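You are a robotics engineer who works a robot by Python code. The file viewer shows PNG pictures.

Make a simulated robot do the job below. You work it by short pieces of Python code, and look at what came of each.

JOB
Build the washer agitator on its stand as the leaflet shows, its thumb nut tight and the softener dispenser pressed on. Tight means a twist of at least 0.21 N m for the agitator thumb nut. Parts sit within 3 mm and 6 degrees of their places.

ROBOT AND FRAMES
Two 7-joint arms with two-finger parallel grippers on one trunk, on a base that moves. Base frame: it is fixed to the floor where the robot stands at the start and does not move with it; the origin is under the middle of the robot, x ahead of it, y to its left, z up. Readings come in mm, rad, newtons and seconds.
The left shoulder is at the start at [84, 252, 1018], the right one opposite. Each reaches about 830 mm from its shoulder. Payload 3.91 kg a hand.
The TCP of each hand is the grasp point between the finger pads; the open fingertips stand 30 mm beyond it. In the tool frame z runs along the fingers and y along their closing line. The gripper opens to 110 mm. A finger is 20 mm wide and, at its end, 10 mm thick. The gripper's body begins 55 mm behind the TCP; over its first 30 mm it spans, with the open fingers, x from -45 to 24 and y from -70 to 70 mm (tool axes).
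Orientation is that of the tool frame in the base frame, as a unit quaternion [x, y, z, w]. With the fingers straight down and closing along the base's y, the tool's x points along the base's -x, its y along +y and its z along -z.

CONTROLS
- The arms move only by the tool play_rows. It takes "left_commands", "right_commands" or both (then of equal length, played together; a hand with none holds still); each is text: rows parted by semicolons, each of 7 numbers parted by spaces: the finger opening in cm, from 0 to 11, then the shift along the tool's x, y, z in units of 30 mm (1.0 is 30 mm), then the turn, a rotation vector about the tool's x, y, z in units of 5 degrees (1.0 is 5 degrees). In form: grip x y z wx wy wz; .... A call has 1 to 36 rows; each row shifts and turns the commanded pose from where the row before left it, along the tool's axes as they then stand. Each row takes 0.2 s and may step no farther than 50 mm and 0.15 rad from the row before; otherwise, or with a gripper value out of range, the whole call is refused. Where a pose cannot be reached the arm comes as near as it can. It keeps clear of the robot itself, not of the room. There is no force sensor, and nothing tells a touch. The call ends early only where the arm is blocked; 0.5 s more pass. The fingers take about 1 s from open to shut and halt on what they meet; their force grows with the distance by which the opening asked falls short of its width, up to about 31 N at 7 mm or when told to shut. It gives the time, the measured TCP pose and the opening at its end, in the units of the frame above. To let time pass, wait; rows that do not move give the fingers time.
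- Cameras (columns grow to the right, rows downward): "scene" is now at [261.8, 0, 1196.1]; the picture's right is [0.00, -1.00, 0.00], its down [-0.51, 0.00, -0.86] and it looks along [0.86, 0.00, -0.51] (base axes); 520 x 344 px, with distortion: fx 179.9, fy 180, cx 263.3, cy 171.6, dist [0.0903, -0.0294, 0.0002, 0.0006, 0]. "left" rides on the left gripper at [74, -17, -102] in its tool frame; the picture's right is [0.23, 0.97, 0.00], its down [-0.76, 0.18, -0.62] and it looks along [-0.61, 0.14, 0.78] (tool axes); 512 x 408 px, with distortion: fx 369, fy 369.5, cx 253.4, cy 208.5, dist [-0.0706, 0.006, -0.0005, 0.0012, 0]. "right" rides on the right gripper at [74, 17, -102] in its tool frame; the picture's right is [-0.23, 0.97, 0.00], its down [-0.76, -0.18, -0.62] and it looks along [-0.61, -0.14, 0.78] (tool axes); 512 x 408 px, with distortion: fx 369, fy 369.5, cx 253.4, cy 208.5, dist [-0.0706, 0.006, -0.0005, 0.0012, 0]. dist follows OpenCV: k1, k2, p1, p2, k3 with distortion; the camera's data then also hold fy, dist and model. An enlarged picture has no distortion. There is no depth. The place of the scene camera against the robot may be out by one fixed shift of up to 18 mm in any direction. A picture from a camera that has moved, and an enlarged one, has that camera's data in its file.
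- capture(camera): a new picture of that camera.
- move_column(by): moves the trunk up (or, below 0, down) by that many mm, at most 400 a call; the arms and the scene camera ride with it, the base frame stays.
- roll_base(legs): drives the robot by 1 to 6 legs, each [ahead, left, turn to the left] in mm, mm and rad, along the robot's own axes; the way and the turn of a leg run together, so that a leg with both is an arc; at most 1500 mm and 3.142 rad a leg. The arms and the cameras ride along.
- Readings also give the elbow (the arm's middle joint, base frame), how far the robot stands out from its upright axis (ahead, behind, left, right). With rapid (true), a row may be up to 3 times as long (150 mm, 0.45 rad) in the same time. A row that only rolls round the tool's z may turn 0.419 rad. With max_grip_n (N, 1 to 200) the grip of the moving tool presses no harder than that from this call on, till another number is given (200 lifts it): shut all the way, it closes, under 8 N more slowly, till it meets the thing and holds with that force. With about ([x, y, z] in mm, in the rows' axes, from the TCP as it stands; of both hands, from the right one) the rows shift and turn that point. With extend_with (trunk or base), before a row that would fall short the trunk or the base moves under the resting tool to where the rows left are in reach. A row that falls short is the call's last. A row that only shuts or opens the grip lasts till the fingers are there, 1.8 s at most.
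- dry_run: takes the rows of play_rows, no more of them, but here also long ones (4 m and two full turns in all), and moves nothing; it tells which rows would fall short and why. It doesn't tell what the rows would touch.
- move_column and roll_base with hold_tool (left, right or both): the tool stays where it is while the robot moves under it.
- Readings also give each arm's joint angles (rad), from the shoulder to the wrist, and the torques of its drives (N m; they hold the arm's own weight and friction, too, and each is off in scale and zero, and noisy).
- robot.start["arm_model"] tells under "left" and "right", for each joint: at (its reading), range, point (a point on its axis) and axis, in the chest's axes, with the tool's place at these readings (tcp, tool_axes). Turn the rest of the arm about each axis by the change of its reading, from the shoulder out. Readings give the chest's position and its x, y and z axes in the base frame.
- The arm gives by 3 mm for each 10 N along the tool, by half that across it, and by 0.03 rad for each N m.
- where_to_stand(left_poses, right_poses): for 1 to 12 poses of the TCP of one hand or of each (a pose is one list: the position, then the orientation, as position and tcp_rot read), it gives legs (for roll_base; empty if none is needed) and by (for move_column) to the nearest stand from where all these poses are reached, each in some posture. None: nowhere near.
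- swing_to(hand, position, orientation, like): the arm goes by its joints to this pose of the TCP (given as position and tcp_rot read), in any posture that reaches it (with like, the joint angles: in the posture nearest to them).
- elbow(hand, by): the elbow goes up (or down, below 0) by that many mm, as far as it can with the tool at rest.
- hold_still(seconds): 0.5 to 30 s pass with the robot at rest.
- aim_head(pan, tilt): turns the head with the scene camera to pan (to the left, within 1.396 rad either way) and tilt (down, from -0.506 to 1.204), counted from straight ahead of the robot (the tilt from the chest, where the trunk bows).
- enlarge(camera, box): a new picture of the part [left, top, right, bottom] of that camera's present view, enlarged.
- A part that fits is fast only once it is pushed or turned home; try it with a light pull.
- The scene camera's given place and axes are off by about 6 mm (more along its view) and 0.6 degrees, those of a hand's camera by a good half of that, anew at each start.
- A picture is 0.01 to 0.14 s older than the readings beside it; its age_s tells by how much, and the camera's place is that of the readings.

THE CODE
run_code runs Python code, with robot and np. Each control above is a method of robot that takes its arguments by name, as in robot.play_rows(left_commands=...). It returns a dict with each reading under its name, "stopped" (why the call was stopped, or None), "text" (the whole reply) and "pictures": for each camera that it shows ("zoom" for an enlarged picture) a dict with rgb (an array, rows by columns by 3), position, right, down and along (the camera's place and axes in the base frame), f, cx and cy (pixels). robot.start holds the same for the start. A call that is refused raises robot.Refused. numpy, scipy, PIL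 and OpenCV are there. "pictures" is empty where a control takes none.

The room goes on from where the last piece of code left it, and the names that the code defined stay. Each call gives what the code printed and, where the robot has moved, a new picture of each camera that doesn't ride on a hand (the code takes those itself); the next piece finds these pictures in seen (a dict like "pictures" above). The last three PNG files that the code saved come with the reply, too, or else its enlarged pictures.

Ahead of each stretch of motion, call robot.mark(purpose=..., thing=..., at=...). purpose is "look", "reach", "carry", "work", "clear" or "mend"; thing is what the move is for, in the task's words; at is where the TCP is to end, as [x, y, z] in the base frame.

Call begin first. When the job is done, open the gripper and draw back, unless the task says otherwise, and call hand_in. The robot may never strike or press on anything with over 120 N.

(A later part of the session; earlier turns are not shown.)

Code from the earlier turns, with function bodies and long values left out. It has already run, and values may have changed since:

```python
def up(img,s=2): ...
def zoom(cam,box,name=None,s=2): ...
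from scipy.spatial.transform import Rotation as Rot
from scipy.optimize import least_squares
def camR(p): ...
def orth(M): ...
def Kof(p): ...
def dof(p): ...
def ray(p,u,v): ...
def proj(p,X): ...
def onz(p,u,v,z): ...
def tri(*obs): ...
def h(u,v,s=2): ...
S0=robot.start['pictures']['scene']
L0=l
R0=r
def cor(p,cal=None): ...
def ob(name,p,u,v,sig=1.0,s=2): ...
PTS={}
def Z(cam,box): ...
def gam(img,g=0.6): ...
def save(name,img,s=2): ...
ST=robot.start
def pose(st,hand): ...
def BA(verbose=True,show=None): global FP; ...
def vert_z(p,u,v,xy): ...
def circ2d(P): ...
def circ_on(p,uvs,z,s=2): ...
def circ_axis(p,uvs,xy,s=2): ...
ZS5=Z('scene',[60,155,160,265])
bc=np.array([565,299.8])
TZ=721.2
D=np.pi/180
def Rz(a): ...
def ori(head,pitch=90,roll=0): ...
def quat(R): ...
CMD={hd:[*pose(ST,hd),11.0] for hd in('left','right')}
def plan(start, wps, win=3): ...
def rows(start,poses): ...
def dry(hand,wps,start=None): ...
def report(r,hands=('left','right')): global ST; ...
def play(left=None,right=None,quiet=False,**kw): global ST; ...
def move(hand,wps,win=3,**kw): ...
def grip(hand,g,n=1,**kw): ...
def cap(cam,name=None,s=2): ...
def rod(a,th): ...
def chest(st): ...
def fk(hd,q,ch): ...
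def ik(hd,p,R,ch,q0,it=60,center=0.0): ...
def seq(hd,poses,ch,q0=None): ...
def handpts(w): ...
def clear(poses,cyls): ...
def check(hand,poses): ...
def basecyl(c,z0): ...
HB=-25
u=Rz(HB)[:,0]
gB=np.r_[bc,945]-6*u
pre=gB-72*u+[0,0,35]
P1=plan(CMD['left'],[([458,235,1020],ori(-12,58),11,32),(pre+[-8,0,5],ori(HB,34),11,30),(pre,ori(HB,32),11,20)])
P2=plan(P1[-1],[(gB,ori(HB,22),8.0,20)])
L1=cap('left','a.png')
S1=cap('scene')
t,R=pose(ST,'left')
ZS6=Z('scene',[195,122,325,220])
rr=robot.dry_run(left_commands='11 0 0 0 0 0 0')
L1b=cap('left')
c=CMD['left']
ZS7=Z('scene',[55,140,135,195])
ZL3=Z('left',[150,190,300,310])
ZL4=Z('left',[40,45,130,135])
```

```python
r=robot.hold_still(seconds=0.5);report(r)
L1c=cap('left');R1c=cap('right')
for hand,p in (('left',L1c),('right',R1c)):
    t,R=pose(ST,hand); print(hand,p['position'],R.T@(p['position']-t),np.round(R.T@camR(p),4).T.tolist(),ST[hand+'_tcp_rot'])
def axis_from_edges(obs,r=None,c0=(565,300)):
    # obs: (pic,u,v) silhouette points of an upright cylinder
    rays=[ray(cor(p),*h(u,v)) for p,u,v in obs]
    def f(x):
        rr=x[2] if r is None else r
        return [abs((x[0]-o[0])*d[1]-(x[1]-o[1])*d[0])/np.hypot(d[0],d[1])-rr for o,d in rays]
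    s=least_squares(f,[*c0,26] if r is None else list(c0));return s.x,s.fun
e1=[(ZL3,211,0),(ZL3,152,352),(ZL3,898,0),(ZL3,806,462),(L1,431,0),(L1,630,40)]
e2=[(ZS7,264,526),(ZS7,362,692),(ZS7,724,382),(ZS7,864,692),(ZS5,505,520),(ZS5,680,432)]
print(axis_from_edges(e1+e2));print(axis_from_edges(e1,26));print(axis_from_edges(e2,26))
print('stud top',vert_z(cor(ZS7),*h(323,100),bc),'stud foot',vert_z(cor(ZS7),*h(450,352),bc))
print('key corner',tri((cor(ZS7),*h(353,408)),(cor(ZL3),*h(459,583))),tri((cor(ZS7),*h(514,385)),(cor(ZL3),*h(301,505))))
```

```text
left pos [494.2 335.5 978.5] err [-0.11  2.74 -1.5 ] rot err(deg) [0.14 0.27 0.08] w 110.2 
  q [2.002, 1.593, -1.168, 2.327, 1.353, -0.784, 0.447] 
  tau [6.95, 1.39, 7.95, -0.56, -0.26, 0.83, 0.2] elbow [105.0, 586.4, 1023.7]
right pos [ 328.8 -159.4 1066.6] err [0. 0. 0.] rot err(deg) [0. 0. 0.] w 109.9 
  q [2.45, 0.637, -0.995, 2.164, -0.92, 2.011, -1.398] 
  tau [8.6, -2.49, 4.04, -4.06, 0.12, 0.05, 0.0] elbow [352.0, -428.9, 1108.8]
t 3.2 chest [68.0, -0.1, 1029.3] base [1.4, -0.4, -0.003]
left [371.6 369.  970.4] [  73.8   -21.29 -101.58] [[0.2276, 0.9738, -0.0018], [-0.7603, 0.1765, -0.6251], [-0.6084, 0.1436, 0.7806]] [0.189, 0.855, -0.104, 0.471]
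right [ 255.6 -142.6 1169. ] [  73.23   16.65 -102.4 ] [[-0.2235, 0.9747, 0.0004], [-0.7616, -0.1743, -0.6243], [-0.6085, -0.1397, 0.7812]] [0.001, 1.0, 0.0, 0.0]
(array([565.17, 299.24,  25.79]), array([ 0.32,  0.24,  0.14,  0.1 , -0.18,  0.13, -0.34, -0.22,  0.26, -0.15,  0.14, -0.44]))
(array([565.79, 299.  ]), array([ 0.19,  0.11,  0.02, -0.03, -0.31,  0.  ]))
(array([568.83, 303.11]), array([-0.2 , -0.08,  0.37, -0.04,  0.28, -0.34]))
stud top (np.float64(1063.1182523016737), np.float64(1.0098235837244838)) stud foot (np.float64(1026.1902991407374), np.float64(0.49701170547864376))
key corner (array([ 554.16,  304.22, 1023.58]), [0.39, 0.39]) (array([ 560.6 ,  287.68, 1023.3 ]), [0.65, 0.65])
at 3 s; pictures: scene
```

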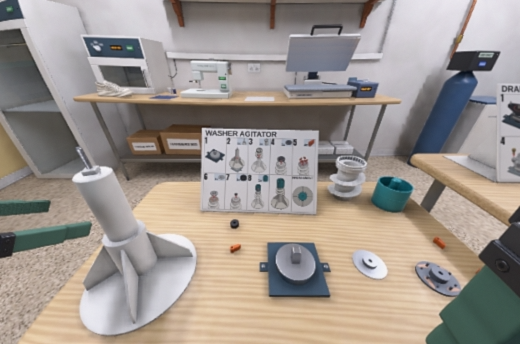

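```python
CAMT={};GIV={}
for hand,p in(('left',L0),('right',R0)):
    t,R=pose(robot.start,hand);q=cor(p);CAMT[hand]=(R.T@(q['position']-t),R.T@orth(camR(q)));print(CAMT[hand][0])
def incmd(p,ps=None):
    ps=ps or p.get('cmd') or CMD[p['cam']];ct,cR=CAMT[p['cam']];R=ps[1]@cR;q=dict(p);q.update(position=ps[0]+ps[1]@ct,right=R[:,0],down=R[:,1],along=R[:,2]);return q
def intool(p): return incmd(p,(np.zeros(3),np.eye(3)))
def campose(p):
    q=cor(p);ct,cR=CAMT[p['cam']];R=orth(camR(q))@cR.T;return q['position']-R@ct,R
print('fk',fk('left',ST['left_joint angles'],chest(ST))[0],'cam',campose(L1c)[0],'cmd',CMD['left'][0],'read',ST['left_position'])
def axis_from_rays(rays,r,c0):
    f=lambda x:[abs((x[0]-o[0])*d[1]-(x[1]-o[1])*d[0])/np.hypot(d[0],d[1])-r for o,d in rays]
    return least_squares(f,list(c0)).x
pc=axis_from_rays([ray(incmd(p),*h(u_,v_)) for p,u_,v_ in e1],25.9,bc);print(pc)
kd=np.array([554.16,304.22])-np.array([560.6,287.68]);print('key yaw',np.arctan2(kd[1],kd[0])/D-90,np.linalg.norm(kd))
gB=np.r_[pc,945]-6*u
robot.mark(purpose='reach',thing='agitator base',at=gB.tolist())
r=move('left',[(gB,ori(HB,22),7.5,18)])
r=grip('left',0)
L2=cap('left','a.png');print(campose(L2)[0])
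ZS8=Z('scene',[55,140,235,340]);save('b.png',ZS8['rgb'])
```

```text
[ 68.22 -14.36 -91.1 ]
[  72.52   19.6  -103.27]
fk [494.03 333.59 978.99] cam [491.98 332.62 977.76] cmd [494.31 332.76 980.  ] read [494.2, 335.5, 978.5]
[567.44 299.12]
key yaw 21.273905182413017 17.749512669366485
left pos [563.5 301.1 945.8] err [ 1.5  -0.56  0.8 ] rot err(deg) [-0.25  0.02 -0.24] w 75.0 
  q [1.946, 1.405, -1.321, 2.204, 0.887, -0.546, 0.733] 
  tau [8.95, 1.92, 8.85, 0.49, -0.38, 0.81, 0.2] elbow [168.7, 575.9, 1006.8]
t 5.3 chest [68.0, 0.5, 1030.5] base [1.4, -0.4, -0.003]
left pos [563.6 301.  946. ] err [ 1.6  -0.66  1.  ] rot err(deg) [-0.01  0.07 -0.38] w 51.6 
  q [1.946, 1.403, -1.318, 2.204, 0.887, -0.55, 0.73] 
  tau [9.21, 2.53, 8.83, 0.62, -0.46, 0.69, 0.27] elbow [168.7, 575.9, 1006.8]
t 6.3 chest [68.1, 0.5, 1030.5] base [1.4, -0.4, -0.003]
[563.41 301.31 944.52]
at 6 s; pictures: scene, a.png, b.png
```

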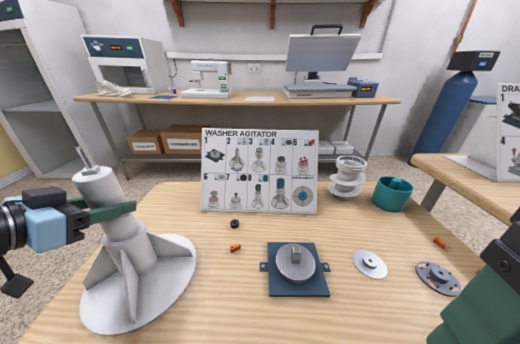

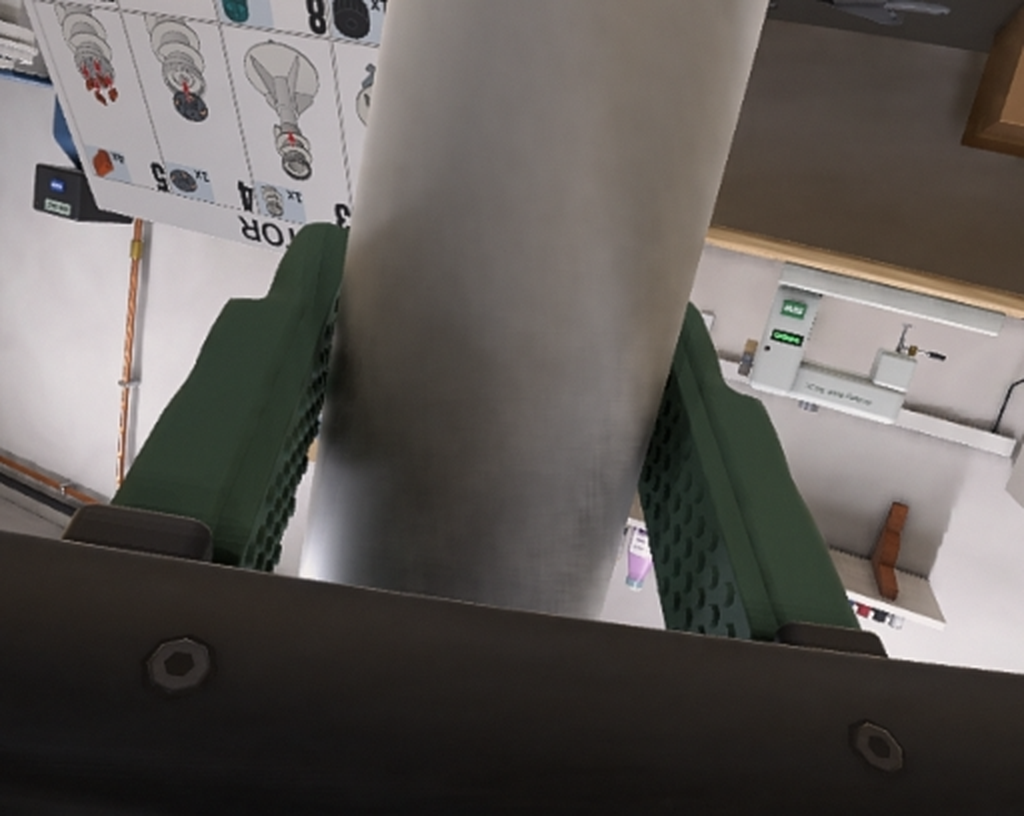

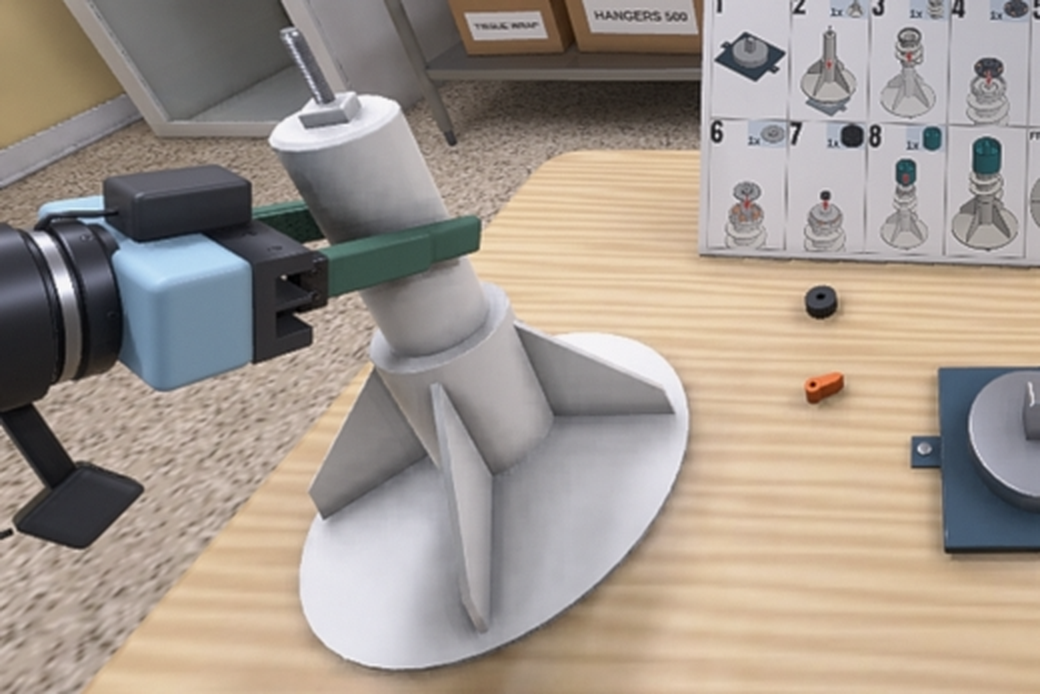

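```python
PEG=np.array([581.0,-78.4]);YAW=1.0
t0,R0_=CMD['left'][0].copy(),CMD['left'][1].copy()
dy=YAW-21.3
off=Rz(dy)@(t0-np.array([565.2,299.5,0]))
above=np.r_[PEG,0]+off+[0,0,82]
robot.mark(purpose='carry',thing='agitator base',at=(above-[0,0,54]).tolist())
P=plan(CMD['left'],[(t0+[0,0,20],None,0,12),(t0+[2,-25,75],Rz(-1)@R0_,0,22),(t0+[5,-110,90],Rz(-6)@R0_,0,30),(above+[0,30,6],Rz(dy)@R0_,0,32),(above,None,0,15)])
print(len(P));r=play(left=P)
ZS9=Z('scene',[215,190,385,310]);save('a.png',ZS9['rgb'])
R2=cap('right','b.png');L3=cap('left','c.png');print(campose(L3)[0])
```

```text
19
left pos [ 579.   -75.  1023.9] err [ 0.25  0.26 -3.1 ] rot err(deg) [-0.09 -0.17  0.32] w 51.6 
  q [2.149, 0.368, -1.309, 1.873, 0.766, -0.946, 0.906] 
  tau [19.09, -0.07, 11.9, 0.76, -1.21, 1.3, 0.21] elbow [405.9, 343.8, 1019.0]
t 10.5 chest [67.7, -0.2, 1031.5] base [1.4, -0.4, -0.003]
[ 578.74  -75.06 1022.99]
at 11 s; pictures: scene, a.png, b.png, c.png
```

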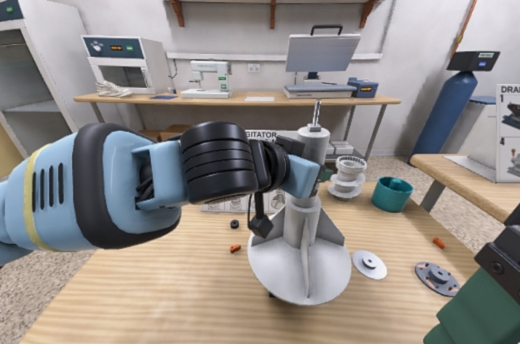

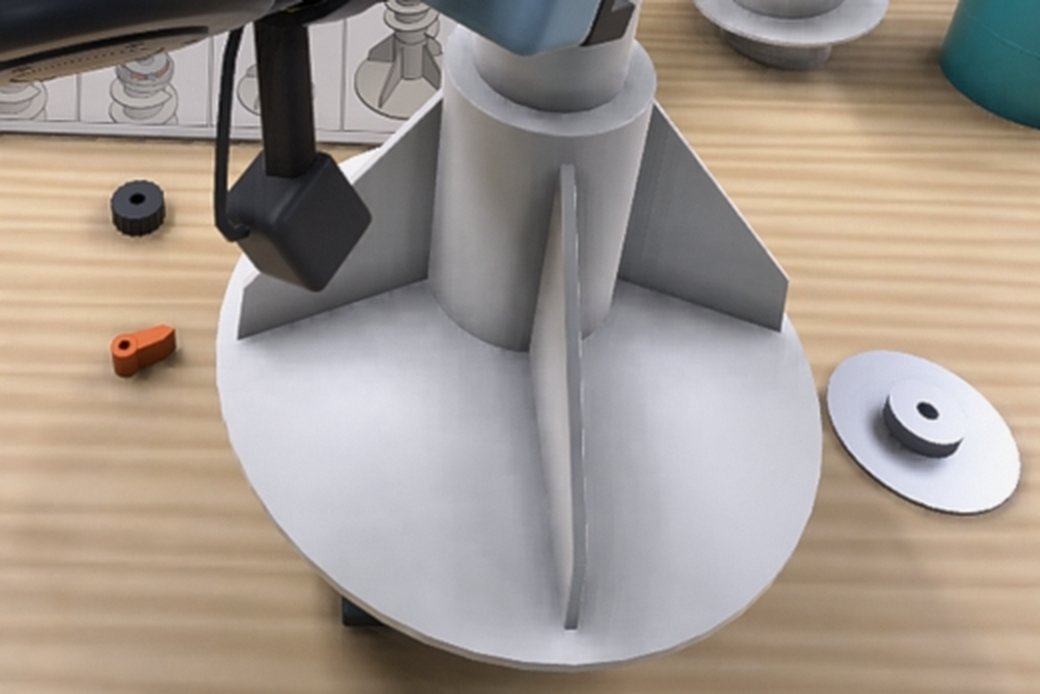

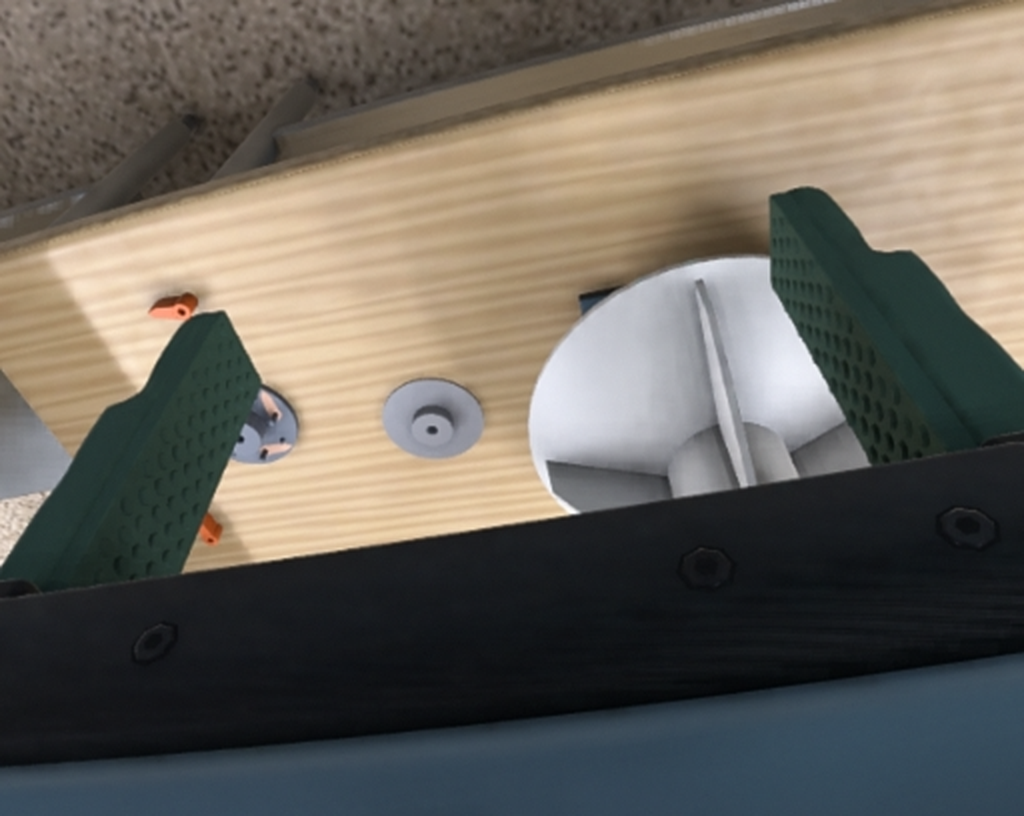

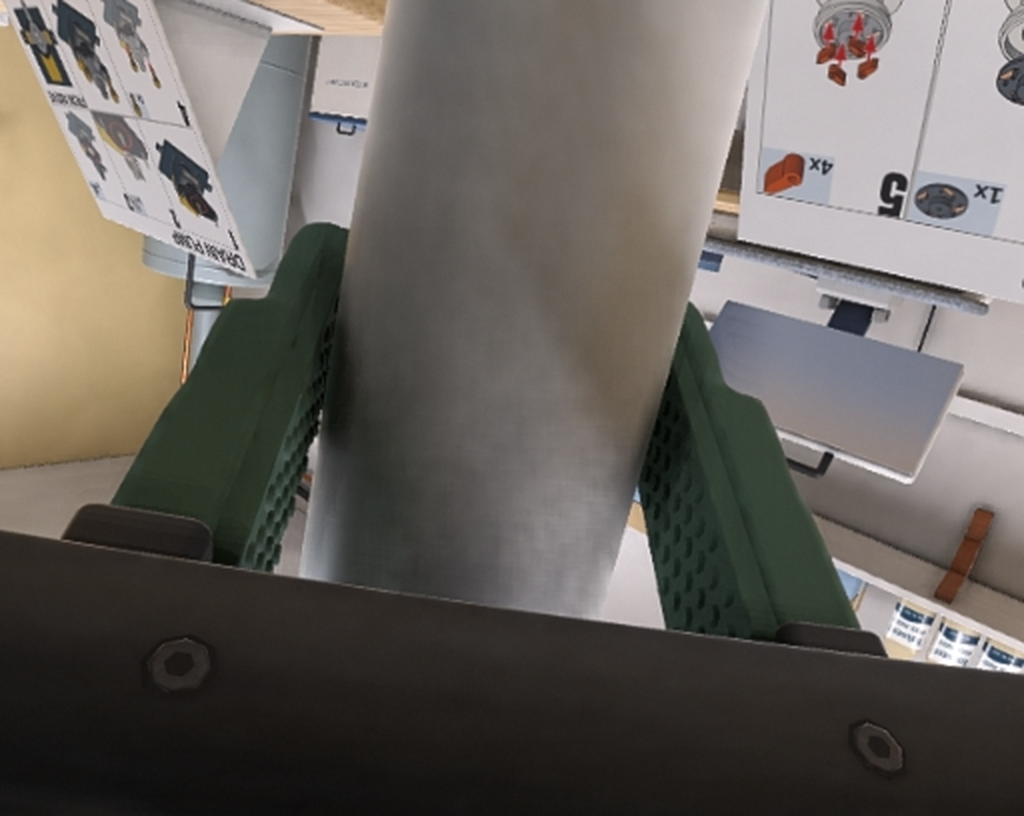

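```python
ZR3=Z('right',[255,120,435,264]);save('a.png',ZR3['rgb'])
ZS10=Z('scene',[275,92,365,152]);save('b.png',ZS10['rgb'])
ZL5=Z('left',[375,0,512,115]);save('c.png',ZL5['rgb'][::-1,::-1])
print(ZS9['position'],ZS9['along'],S0['position'],ZR3['position'],R0['position'])
def fix(p,ref):
    q=dict(p);q.update({k:ref[k] for k in('position','right','down','along')});return q
for p in(ZS9,fix(ZS9,S0)): print(proj(cor(p),[PTS['nut'],PTS['cover'],PTS['dog1']])*2+.5)
```

```text
[ 261.8   -0.1 1197.7] [ 0.86  0.   -0.51] [ 261.8    0.  1196.1] [ 256.1 -142.6 1168.9] [ 255.6 -142.6 1169. ]
[[137.2  198.42]
 [926.89 410.94]
 [123.43 344.37]]
[[137.09 196.85]
 [928.19 409.4 ]
 [123.27 342.75]]
at 11 s; pictures: a.png, b.png, c.png
```

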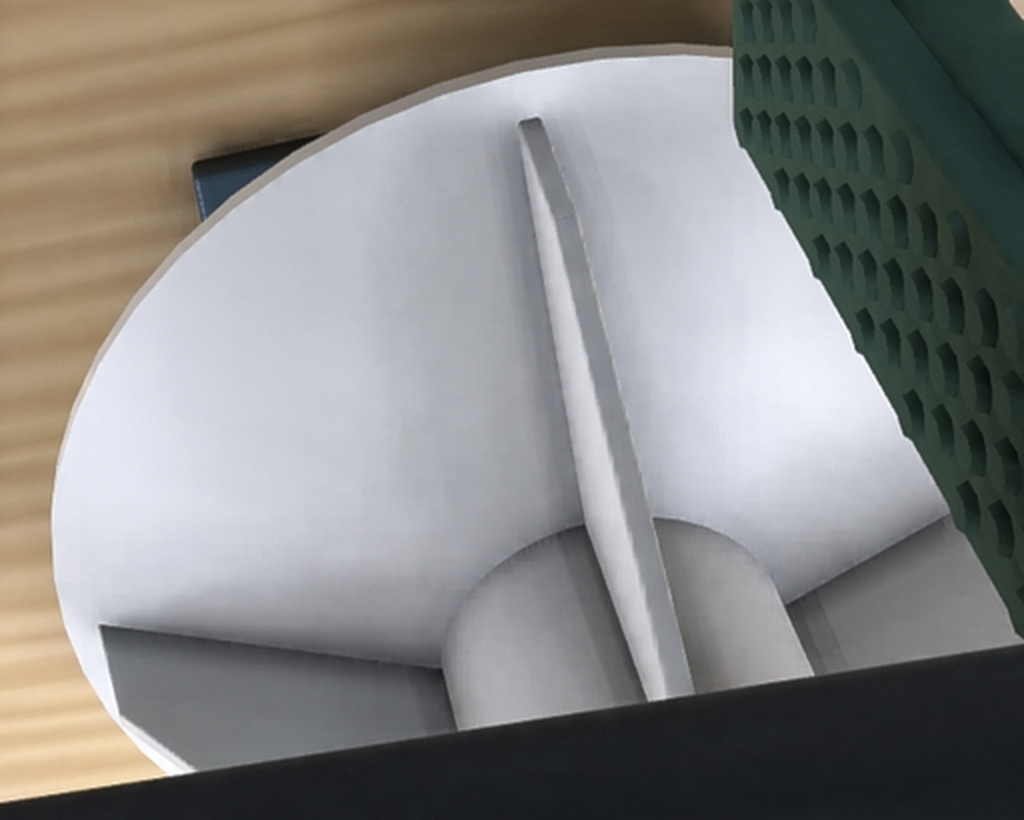

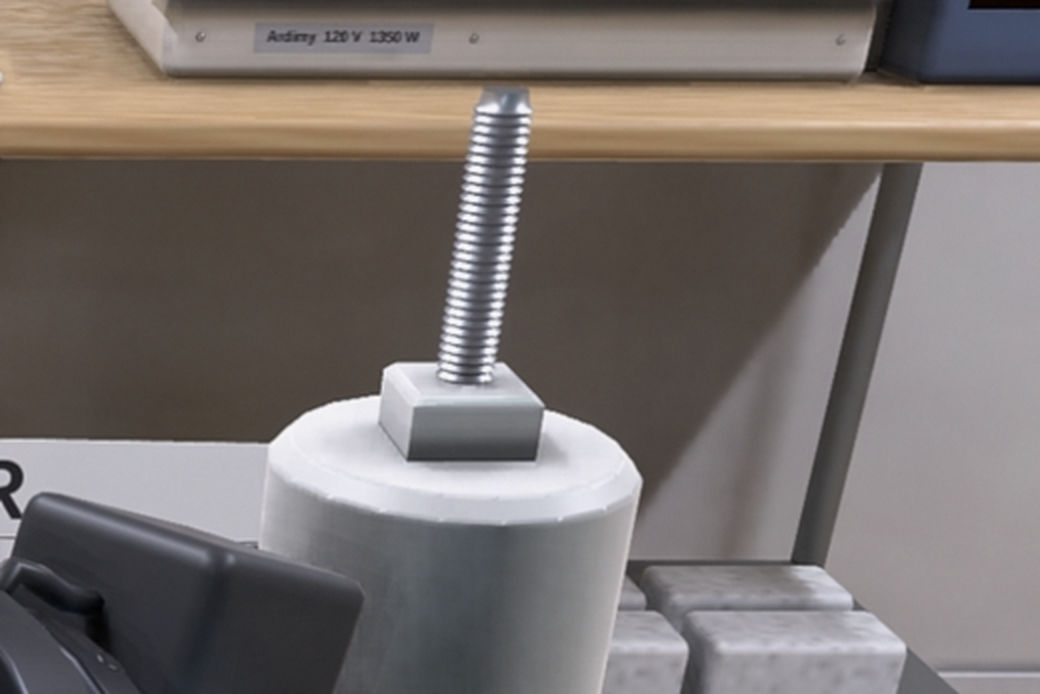

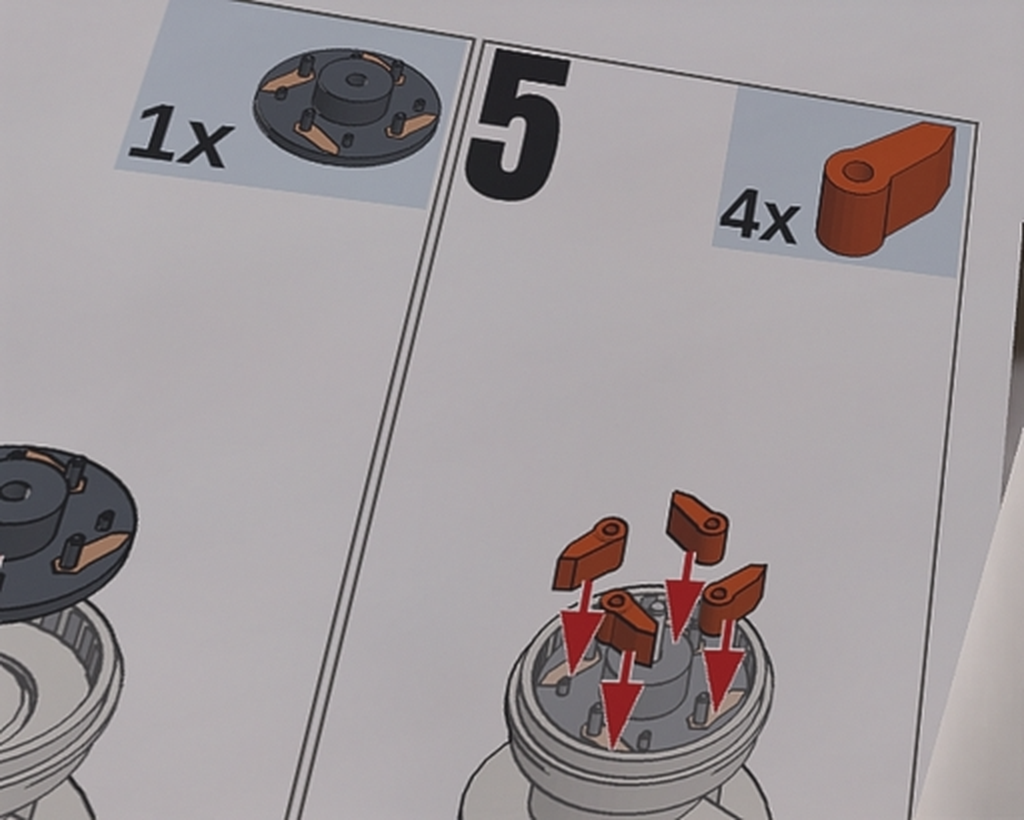

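```python
def fitbase(obs,x0):
    # model: outer radius ro, half thickness ht, heights from the disc's underside
    def model(x):
        ro,ht,zo,ri,zi,zt=x[6:]
        return dict(Ro=[-ht,-ro,zo],Lo=[-ht,ro,zo],No=[-ro,0,zo],Ri=[-ht,-ri,zi],Li=[-ht,ri,zi],Rt=[-ht,-ro,zt],stud=[0,0,342],foot=[0,0,304])
    def f(x):
        M=model(x);R=Rot.from_euler('xyz',x[3:6],degrees=True).as_matrix()
        r=[(proj(cor(p),x[:3]+R@M[n])[0]-h(u,v))/s for n,p,u,v,s in obs]
        r.append((x[6:]-[110,2.2,11,35.5,42.7,37.6])/[1,.3,.5,1,1,1]);return np.concatenate(r)
    s=least_squares(f,np.r_[x0,110,2.2,11,35.5,42.7,37.6]);return s.x,s.fun
ob_=[('Ro',ZS9,782,331,.5),('Ro',ZR3,100,624,.7),('Rt',ZS9,789,280,.5),('Rt',ZR3,120,714,1),('No',ZS9,572,629,.5),('No',ZR3,530,119,.7),('Ri',ZS9,618,277,.7),('Ri',ZR3,443,668,1),('Li',ZS9,428,277,.7),('Li',ZR3,787,604,1),('Lo',ZS9,238,338,.5),('stud',ZS10,506,89,3),('foot',ZS10,466,375,3)]
x,f_=fitbase(ob_,[581,-78,800,0,0,1]);print(x);print(f_)
for n in('Ro','Rt','No','Ri','Li'): print(n,tri(*[(cor(p),*h(u_,v_)) for m,p,u_,v_,s in ob_ if m==n]))
es=[(217,365),(228,430),(265,510),(335,585),(430,643),(530,663),(640,655),(745,606),(800,530),(822,440),(810,370)]
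er=[(52,530),(70,425),(120,325),(200,225),(300,150),(420,94),(540,66),(660,55),(725,57),(65,630),(100,700)]
for z in(800,803,806,809):print(z,circ_on(ZS9,es,z),circ_on(ZR3,er,z))
```

```text
[578.42 -77.28 799.31  -0.06  -0.28   1.78 109.94   1.5   10.04  36.52  44.38  39.08]
[-3.14 -0.54  3.3   1.7   6.33  2.2  -5.04 -0.6   0.13 -1.71  0.87  0.68 -4.2  -0.56 -0.74  0.28 -1.93  1.72  0.55  0.34  0.8   2.32  0.53 -0.14 -0.01  0.8
 -0.06 -2.33 -1.91  1.02  1.68  1.48]
Ro (array([ 579.65, -188.21,  809.51]), [0.29, 0.29])
Rt (array([ 581.15, -185.07,  838.46]), [0.06, 0.06])
No (array([468.5 , -80.76, 808.08]), [0.15, 0.15])
Ri (array([ 572.47, -113.96,  849.35]), [0.2, 0.2])
Li (array([574.57, -41.53, 845.29]), [0.62, 0.62])
800 (array([581.5 , -77.72]), np.float64(120.16885997085072), np.float64(0.5986541681937058)) (array([580.81, -78.94]), np.float64(119.0231323018892), np.float64(0.6529512674762135))
803 (array([579.22, -77.09]), np.float64(119.23548750949588), np.float64(0.5940043170209386)) (array([578.18, -79.43]), np.float64(118.0574830692165), np.float64(0.6476537939666488))
806 (array([576.93, -76.46]), np.float64(118.30211504814281), np.float64(0.5893544658481555)) (array([575.55, -79.92]), np.float64(117.09183383654268), np.float64(0.6423563204570779))
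809 (array([574.65, -75.83]), np.float64(117.36874258678831), np.float64(0.5847046146753769)) (array([572.92, -80.42]), np.float64(116.12618460387122), np.float64(0.6370588469475181))
at 11 s; pictures: none, as the robot has not moved
```

```python
def tw(hand,d=(0,0,0),yaw=0,about=None):
    t,R=CMD[hand][0],CMD[hand][1];a=t if about is None else np.r_[about[0],about[1],t[2]]
    return a+Rz(yaw)@(t-a)+np.array(d,float),Rz(yaw)@R
p1,Q1=tw('left',(1.2,-.7,-5),-.6,PEG)
r=move('left',[(p1,Q1,0,5),(p1-[0,0,13],None,0,5)],win=2)
L4=cap('left');print(campose(L4)[0],CMD['left'][0])
ZS11=Z('scene',[215,190,385,310]);save('a.png',ZS11['rgb'])
```

```text
left pos [ 581.4  -75.3 1008.6] err [ 1.42  0.64 -0.4 ] rot err(deg) [-0.01  0.01  0.49] w 51.6 
  q [2.114, 0.374, -1.319, 1.874, 0.738, -0.925, 0.902] 
  tau [19.01, -0.9, 11.95, 0.66, -1.36, 1.47, 0.13] elbow [403.1, 345.1, 1007.1]
t 11.9 chest [67.7, -0.1, 1031.5] base [1.4, -0.4, -0.003]
[ 580.63  -75.28 1007.68] [ 579.98  -75.94 1009.  ]
at 12 s; pictures: scene, a.png
```

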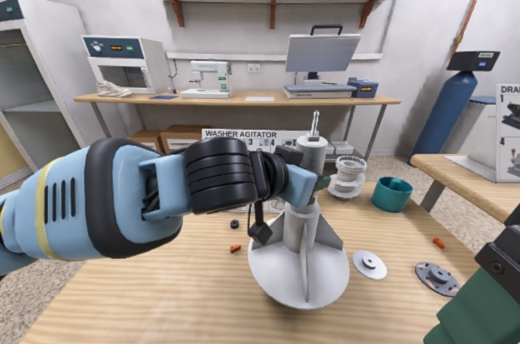

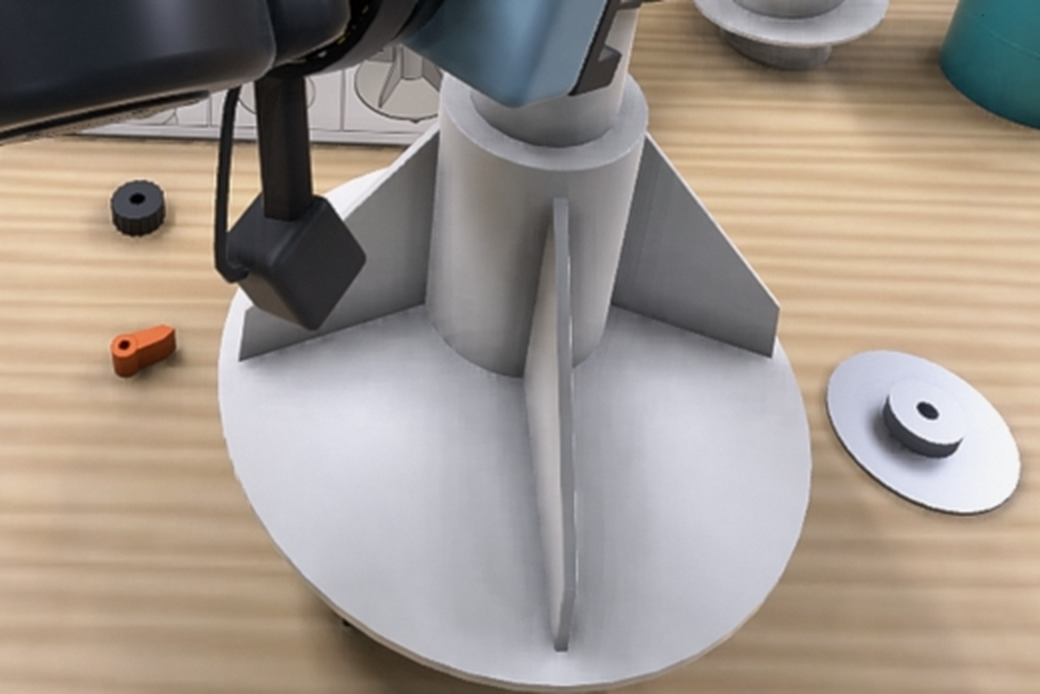

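```python
def wrench(hand,st,ref):
    t,Q,P,A=fk(hand,st[hand+'_joint angles'],chest(st));J=np.vstack([np.cross(A,t-P).T/1000,A.T])
    dt=np.array(st[hand+'_joint torques'])-np.array(ref[hand+'_joint torques'])
    sg=np.array([.5,.6,.3,.3,.1,.1,.05]);W=np.r_[[1/30]*3,[1/1.]*3]
    return -np.linalg.lstsq(np.vstack([J.T/sg[:,None],np.diag(W)]),np.r_[dt/sg,np.zeros(6)],rcond=None)[0]
ref=ST
r=move('left',[(tw('left',(0,0,-13))[0],None,0,7)],win=1);w=wrench('left',ST,ref);print('force on hand',w)
if w[2]<8 and ST['left_position'][2]-CMD['left'][0][2]<3:
    r=move('left',[(tw('left',(0,0,-23.5))[0],None,0,7)],win=2);print('force on hand',wrench('left',ST,ref))
L4=cap('left');print(campose(L4)[0],CMD['left'][0])
ZS11=Z('scene',[215,200,385,320]);save('a.png',ZS11['rgb'])
```

```text
left pos [580.1 -75.  996. ] err [0.12 0.94 0.  ] rot err(deg) [0.03 0.19 0.3 ] w 51.6 
  q [2.086, 0.374, -1.326, 1.878, 0.707, -0.916, 0.908] 
  tau [18.87, -0.95, 11.79, 1.28, -1.4, 1.34, 0.13] elbow [403.8, 347.8, 999.0]
t 12.5 chest [67.8, -0.1, 1031.5] base [1.4, -0.4, -0.003]
force on hand [ 2.54 -0.97  0.58  0.08  0.25 -0.32]
left pos [581.6 -75.7 976.4] err [1.62 0.24 3.9 ] rot err(deg) [ 0.02 -0.08  0.37] w 51.6 
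  q [2.059, 0.38, -1.349, 1.885, 0.658, -0.897, 0.93] 
  tau [15.64, -0.93, 7.79, 1.23, -0.23, 0.49, 0.12] elbow [405.5, 347.5, 986.8]
t 13.8 chest [67.3, 0.2, 1029.5] base [1.4, -0.4, -0.003]
force on hand [ 3.25 -0.77  7.29 -0.27 -0.11 -0.23]
[579.74 -75.87 975.9 ] [579.98 -75.94 972.5 ]
at 14 s; pictures: scene, a.png
```

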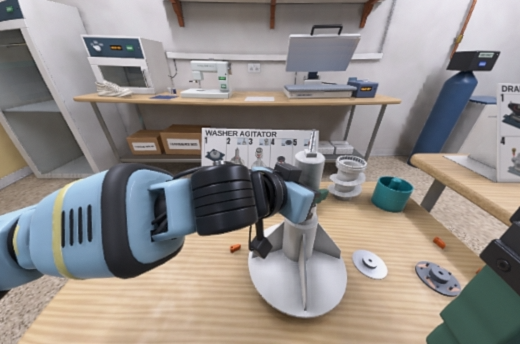

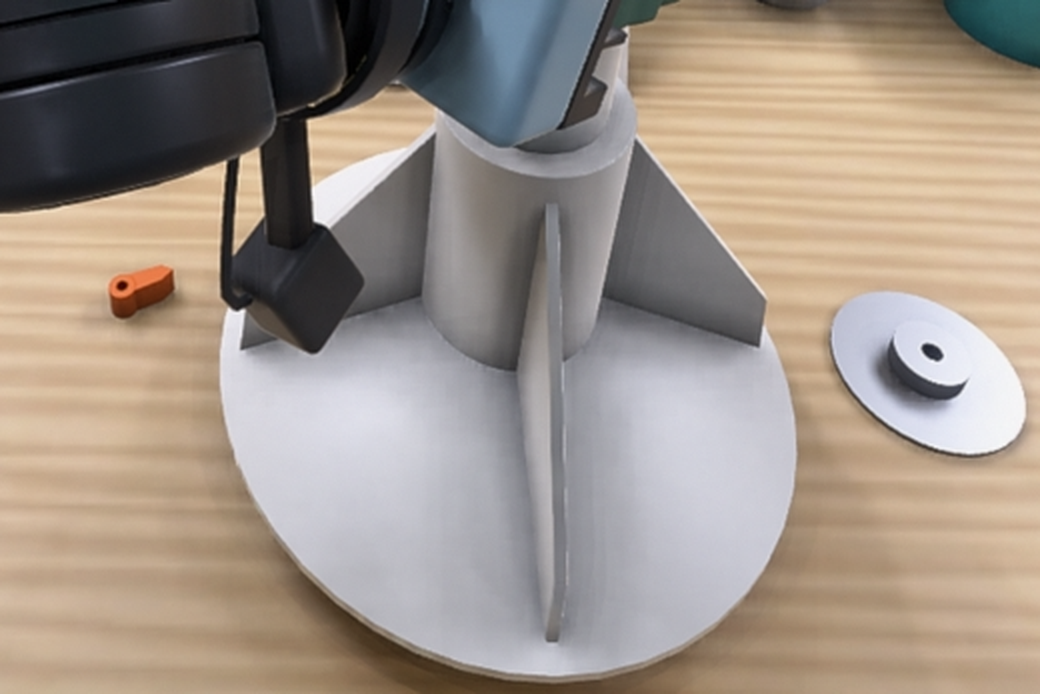

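```python
def finz(p,pts):
    M=dict(Ro=[-2,-110,0],Lo=[-2,110,0],No=[-110,0,0])
    f=lambda x:np.concatenate([proj(cor(p),x[:3]+Rz(x[3])@M[n])[0]-h(*uv) for n,uv in pts.items()])
    s=least_squares(f,[581,-78,760,1]);return s.x,s.fun
print(finz(ZS9,dict(Ro=(782,331),Lo=(238,338),No=(572,629))))
print(finz(ZS11,dict(Ro=(760,346),Lo=(241,349),No=(552,641))))
robot.mark(purpose='work',thing='agitator base',at=(CMD['left'][0]-[0,0,6]).tolist())
r=move('left',[(tw('left',(0,0,-6))[0],None,0,4)],win=1);print('force on hand',wrench('left',ST,ref))
L4=cap('left');print(campose(L4)[0],CMD['left'][0])
ZS12=Z('scene',[215,200,385,320]);save('a.png',ZS12['rgb']);print(ZS11['position'],ZS12['position'])
```

```text
(array([576.43, -76.94, 812.65,   1.48]), array([ 0.35,  0.31, -0.38,  0.38,  0.03, -0.54]))
(array([578.07, -77.18, 763.87,   0.93]), array([ 0.19,  0.31, -0.34,  0.19,  0.12, -0.4 ]))
left pos [581.6 -75.7 976.3] err [1.62 0.24 9.8 ] rot err(deg) [-0.47 -0.42  0.45] w 51.6 
  q [2.054, 0.38, -1.347, 1.887, 0.646, -0.892, 0.932] 
  tau [10.83, -1.09, 3.85, 0.99, 0.77, -0.57, 0.05] elbow [402.6, 346.8, 984.8]
t 14.5 chest [67.1, 0.2, 1029.5] base [1.4, -0.4, -0.003]
force on hand [ 4.04 -0.41 15.36 -0.54 -0.19 -0.4 ]
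[580.54 -77.63 974.54] [579.98 -75.94 966.5 ]
[ 261.8   -0.1 1195.3] [ 261.5    0.  1195.3]
at 15 s; pictures: scene, a.png
```

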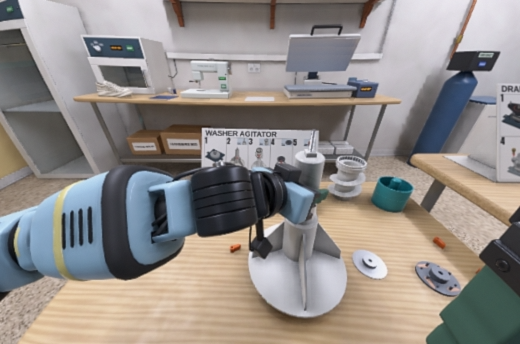

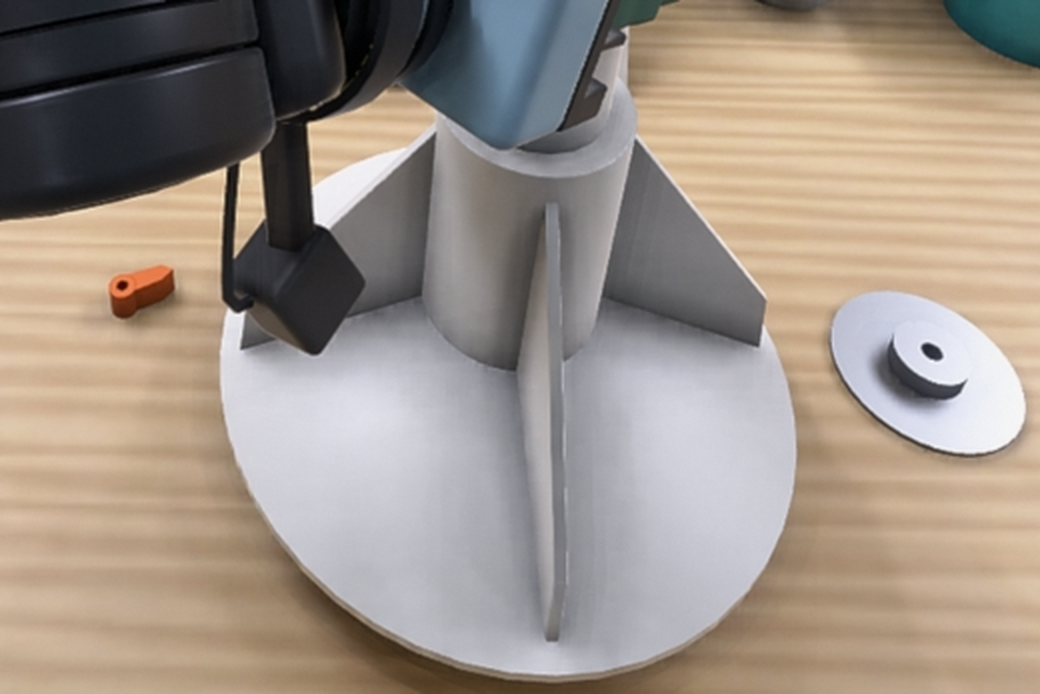

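```python
AX=np.array([581.,-78.4])
c0=chest(ST)
def chh(dx,dy,dz): return (c0[0]+[dx,dy,dz],c0[1])
for dz in (60,150):
    print('--- dz',dz);ch=chh(115,0,dz)
    q=seq('right',[([800,-316,930],ori(0,35)),([880,-316,872],ori(0,30)),([860,-316,1000],ori(0,30)),([700,-230,1250],ori(25,25)),([575,-83,1265],ori(45,25)),([575,-83,1050],ori(45,30))],ch)
    q=seq('right',[([563,-419,850],ori(0)),([563,-419,765],ori(0)),([581,-78,1130],ori(20)),([581,-78,1085],ori(20)),([673,-504,755],ori(0)),([455,-414,755],ori(0)),([845,-464,800],ori(-18,55)),([581,-78,1180],ori(30,55))],ch,q)
    seq('left',[([570,112,1110],ori(-87,35)),([623,93,755],ori(0)),([717,100,755],ori(0)),([581,-78,1120],ori(-30))],ch)
```

```text
--- dz 60
[ 800. -316.  930.] err 0.0 worst 0.0 margin 0.40 [ 2.08  0.98 -1.55  1.77 -2.46  0.92 -2.04] elb [ 407. -512. 1058.]
[ 880. -316.  872.] err 0.0 worst 0.0 margin 0.24 [ 1.96  0.78 -1.57  1.38 -2.62  0.67 -2.  ] elb [ 451. -464. 1023.]
[ 860. -316. 1000.] err 0.0 worst 0.0 margin 0.50 [ 2.2   0.86 -1.56  1.54 -2.36  0.85 -2.16] elb [ 437. -485. 1085.]
[ 700. -230. 1250.] err 0.0 worst 0.0 margin 0.43 [ 2.49  0.96 -1.15  1.86 -1.76  1.17 -2.58] elb [ 397. -510. 1154.]
[ 575.  -83. 1265.] err 0.0 worst 0.0 margin 0.42 [ 2.44  0.73 -0.91  2.1  -1.68  1.3  -2.41] elb [ 449. -455. 1165.]
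[ 575.  -83. 1050.] err 0.0 worst 0.0 margin 0.06 [ 2.02  0.89 -1.12  2.45 -2.14  1.1  -2.28] elb [ 429. -493. 1054.]
[ 563. -419.  850.] err 0.0 worst 0.0 margin 0.47 [ 1.89  1.36 -1.36  1.98 -1.65  1.53 -2.53] elb [ 295. -571. 1056.]
[ 563. -419.  765.] err 0.0 worst 0.0 margin 0.48 [ 1.79  1.31 -1.5   1.91 -1.77  1.32 -2.53] elb [ 304. -566. 1037.]
[ 581.  -78. 1130.] err 0.0 worst 0.0 margin 0.21 [ 2.69  0.4  -1.51  1.62 -1.07  1.8  -2.2 ] elb [ 474. -355. 1236.]
[ 581.  -78. 1085.] err 0.0 worst 0.0 margin 0.29 [ 2.64  0.43 -1.55  1.72 -1.12  1.71 -2.17] elb [ 480. -364. 1218.]
[ 673. -504.  755.] err 0.0 worst 0.0 margin 0.05 [ 2.03  1.07 -1.77  1.25 -1.54  1.24 -2.95] elb [ 382. -529. 1044.]
[ 455. -414.  755.] err 0.0 worst 0.0 margin 0.26 [ 1.89  1.57 -1.76  2.25 -1.89  1.2  -2.4 ] elb [ 227. -584. 1064.]
[ 845. -464.  800.] err 0.0 worst 0.0 margin 0.61 [ 1.96  0.81 -1.58  1.05 -2.03  0.86 -2.39] elb [ 443. -473. 1024.]
[ 581.  -78. 1180.] err 0.0 worst 0.0 margin 0.37 [ 2.59  0.58 -1.2   1.97 -1.5   1.61 -2.2 ] elb [ 462. -412. 1207.]
[ 570.  112. 1110.] err 0.0 worst 0.0 margin 0.49 [ 2.19  0.95 -1.12  2.03  2.15 -1.08 -0.41] elb [ 414.  507. 1093.]
[623.  93. 755.] err 0.0 worst 0.0 margin 0.67 [ 2.01  0.44 -1.75  1.68  1.39 -1.34  1.27] elb [ 506.  369. 1020.]
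[717. 100. 755.] err 0.0 worst 0.0 margin 0.67 [ 2.01  0.31 -1.71  1.24  1.48 -1.34  0.95] elb [ 519.  325. 1018.]
[ 581.  -78. 1120.] err 0.0 worst 0.0 margin 0.24 [ 2.67 -0.04 -1.5   1.24  2.03 -1.76  0.82] elb [ 489.  208. 1238.]
--- dz 150
[ 800. -316.  930.] err 0.0 worst 0.0 margin 0.18 [ 1.91  0.94 -1.59  1.7  -2.68  0.8  -1.89] elb [ 410. -504. 1110.]
[ 880. -316.  872.] err 0.0 worst 0.0 margin 0.04 [ 1.7   0.69 -1.38  1.23 -2.83  0.57 -1.99] elb [ 445. -442. 1047.]
[ 860. -316. 1000.] err 0.0 worst 0.0 margin 0.28 [ 1.93  0.84 -1.41  1.52 -2.58  0.79 -2.1 ] elb [ 435. -481. 1112.]
[ 700. -230. 1250.] err 0.0 worst 0.0 margin 0.47 [ 2.33  1.08 -1.22  2.05 -1.92  1.01 -2.47] elb [ 378. -531. 1206.]
[ 575.  -83. 1265.] err 0.0 worst 0.0 margin 0.20 [ 2.33  0.85 -1.06  2.31 -1.85  1.12 -2.31] elb [ 432. -486. 1219.]
[ 575.  -83. 1050.] err 0.0 worst 0.0 margin 0.04 [ 1.84  0.93 -1.3   2.48 -2.47  0.97 -2.22] elb [ 411. -501. 1102.]
[ 563. -419.  850.] err 0.0 worst 0.0 margin 0.48 [ 1.78  1.31 -1.5   1.9  -1.77  1.31 -2.53] elb [ 305. -566. 1126.]
[ 563. -419.  765.] err 0.0 worst 0.0 margin 0.48 [ 1.67  1.21 -1.6   1.76 -1.86  1.12 -2.52] elb [ 324. -553. 1098.]
[ 581.  -78. 1130.] err 0.0 worst 0.0 margin 0.31 [ 2.51  0.45 -1.52  1.79 -1.23  1.69 -2.12] elb [ 493. -370. 1273.]
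[ 581.  -78. 1085.] err 0.0 worst 0.0 margin 0.43 [ 2.49  0.46 -1.62  1.85 -1.27  1.58 -2.11] elb [ 495. -374. 1263.]
[ 673. -504.  755.] err 6.5 worst 6.5 margin 0.00 [ 1.84  0.95 -1.76  1.07 -1.52  1.07 -3.  ] elb [ 401. -506. 1091.]
[ 455. -414.  755.] err 0.0 worst 0.0 margin 0.43 [ 1.69  1.42 -1.82  2.08 -2.05  0.99 -2.33] elb [ 264. -577. 1125.]
[ 845. -464.  800.] err 0.0 worst 0.0 margin 0.58 [ 1.82  0.7  -1.6   0.83 -2.02  0.68 -2.42] elb [ 455. -442. 1070.]
[ 581.  -78. 1180.] err 0.0 worst 0.0 margin 0.35 [ 2.47  0.65 -1.31  2.16 -1.65  1.48 -2.1 ] elb [ 467. -430. 1257.]
[ 570.  112. 1110.] err 0.0 worst 0.0 margin 0.40 [ 2.09  1.02 -1.3   2.12  2.08 -0.9  -0.54] elb [ 397.  521. 1158.]
[623.  93. 755.] err 0.0 worst 0.0 margin 0.77 [ 1.83  0.39 -1.77  1.52  1.25 -1.24  1.22] elb [ 496.  352. 1055.]
[717. 100. 755.] err 0.0 worst 0.0 margin 0.64 [ 1.82  0.24 -1.68  1.05  1.36 -1.24  0.87] elb [ 508.  301. 1051.]
[ 581.  -78. 1120.] err 0.0 worst 0.0 margin 0.35 [ 2.5  -0.   -1.53  1.42  1.88 -1.66  0.92] elb [ 514.  221. 1275.]
at 15 s; pictures: none, as the robot has not moved
```

```python
t,R,_=CMD['left']
park=np.array([570-115,118,1120-100])
robot.mark(purpose='clear',thing='agitator base',at=park.tolist())
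t1=t+[0,0,7]
P=[(t+[0,0,5],R,3.0),(t1,R,6.0),(t1,R,7.5),(t1,R,8.5)]
P+=plan(P[-1],[(t1-Rz(-46)[:,0]*75+[0,0,12],R,10,22),(park,ori(-87,35),11,32)])
print(clear(P,basecyl(AX,749.7)))
r=play(left=P)
ZS13=Z('scene',[270,130,360,190]);save('a.png',ZS13['rgb'])
L5=cap('left','b.png')
```

```text
[-12, 3, 11, 11, 16, 17, 20, 30, 45, 62, 80, 98, 117, 135, 149, 154]
left pos [ 455.5  119.6 1019.8] err [ 0.5  1.6 -0.2] rot err(deg) [ 0.16  0.16 -0.07] w 109.7 
  q [2.169, 1.0, -1.187, 2.059, 2.161, -1.03, -0.478] 
  tau [12.32, -0.3, 8.17, -0.61, 0.22, 0.79, 0.22] elbow [285.4, 516.2, 1025.4]
t 18.3 chest [68.0, -1.1, 1027.9] base [1.4, -0.4, -0.003]
at 18 s; pictures: scene, a.png, b.png
```

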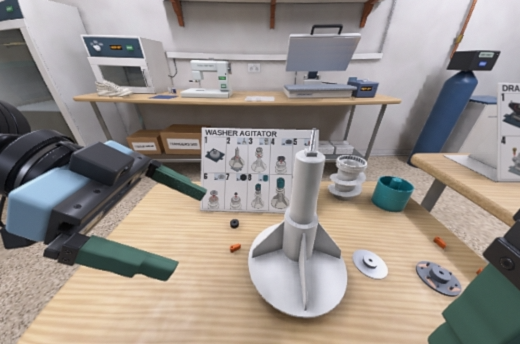

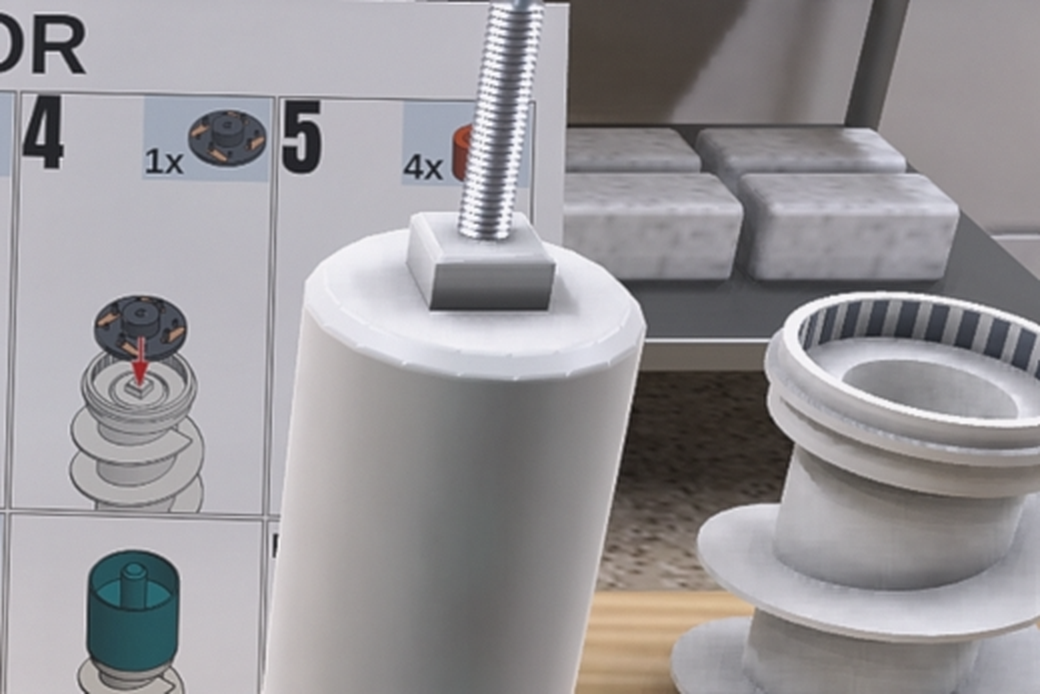

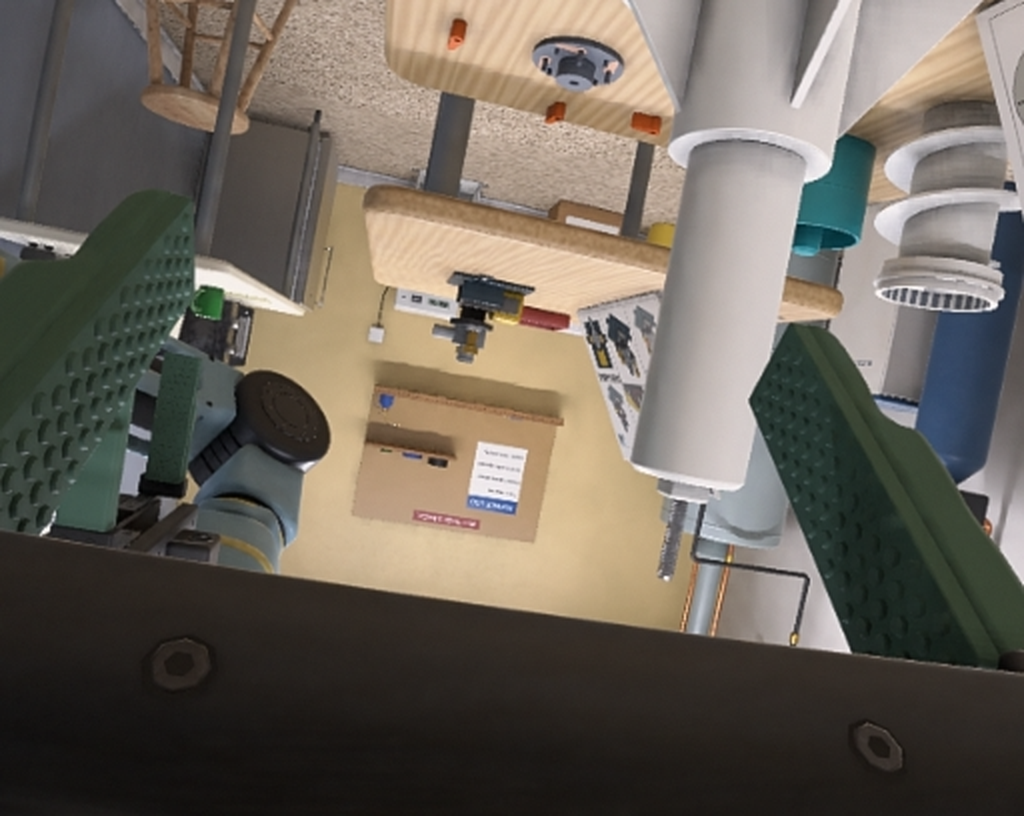

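```python
ZL6=Z('left',[385,35,512,165]);save('a.png',ZL6['rgb'])
ZL7=Z('left',[210,0,340,90]);save('b.png',ZL7['rgb'])
ZL8=Z('left',[295,215,395,295]);save('c.png',ZL8['rgb'])
```

```text
at 18 s; pictures: a.png, b.png, c.png
```

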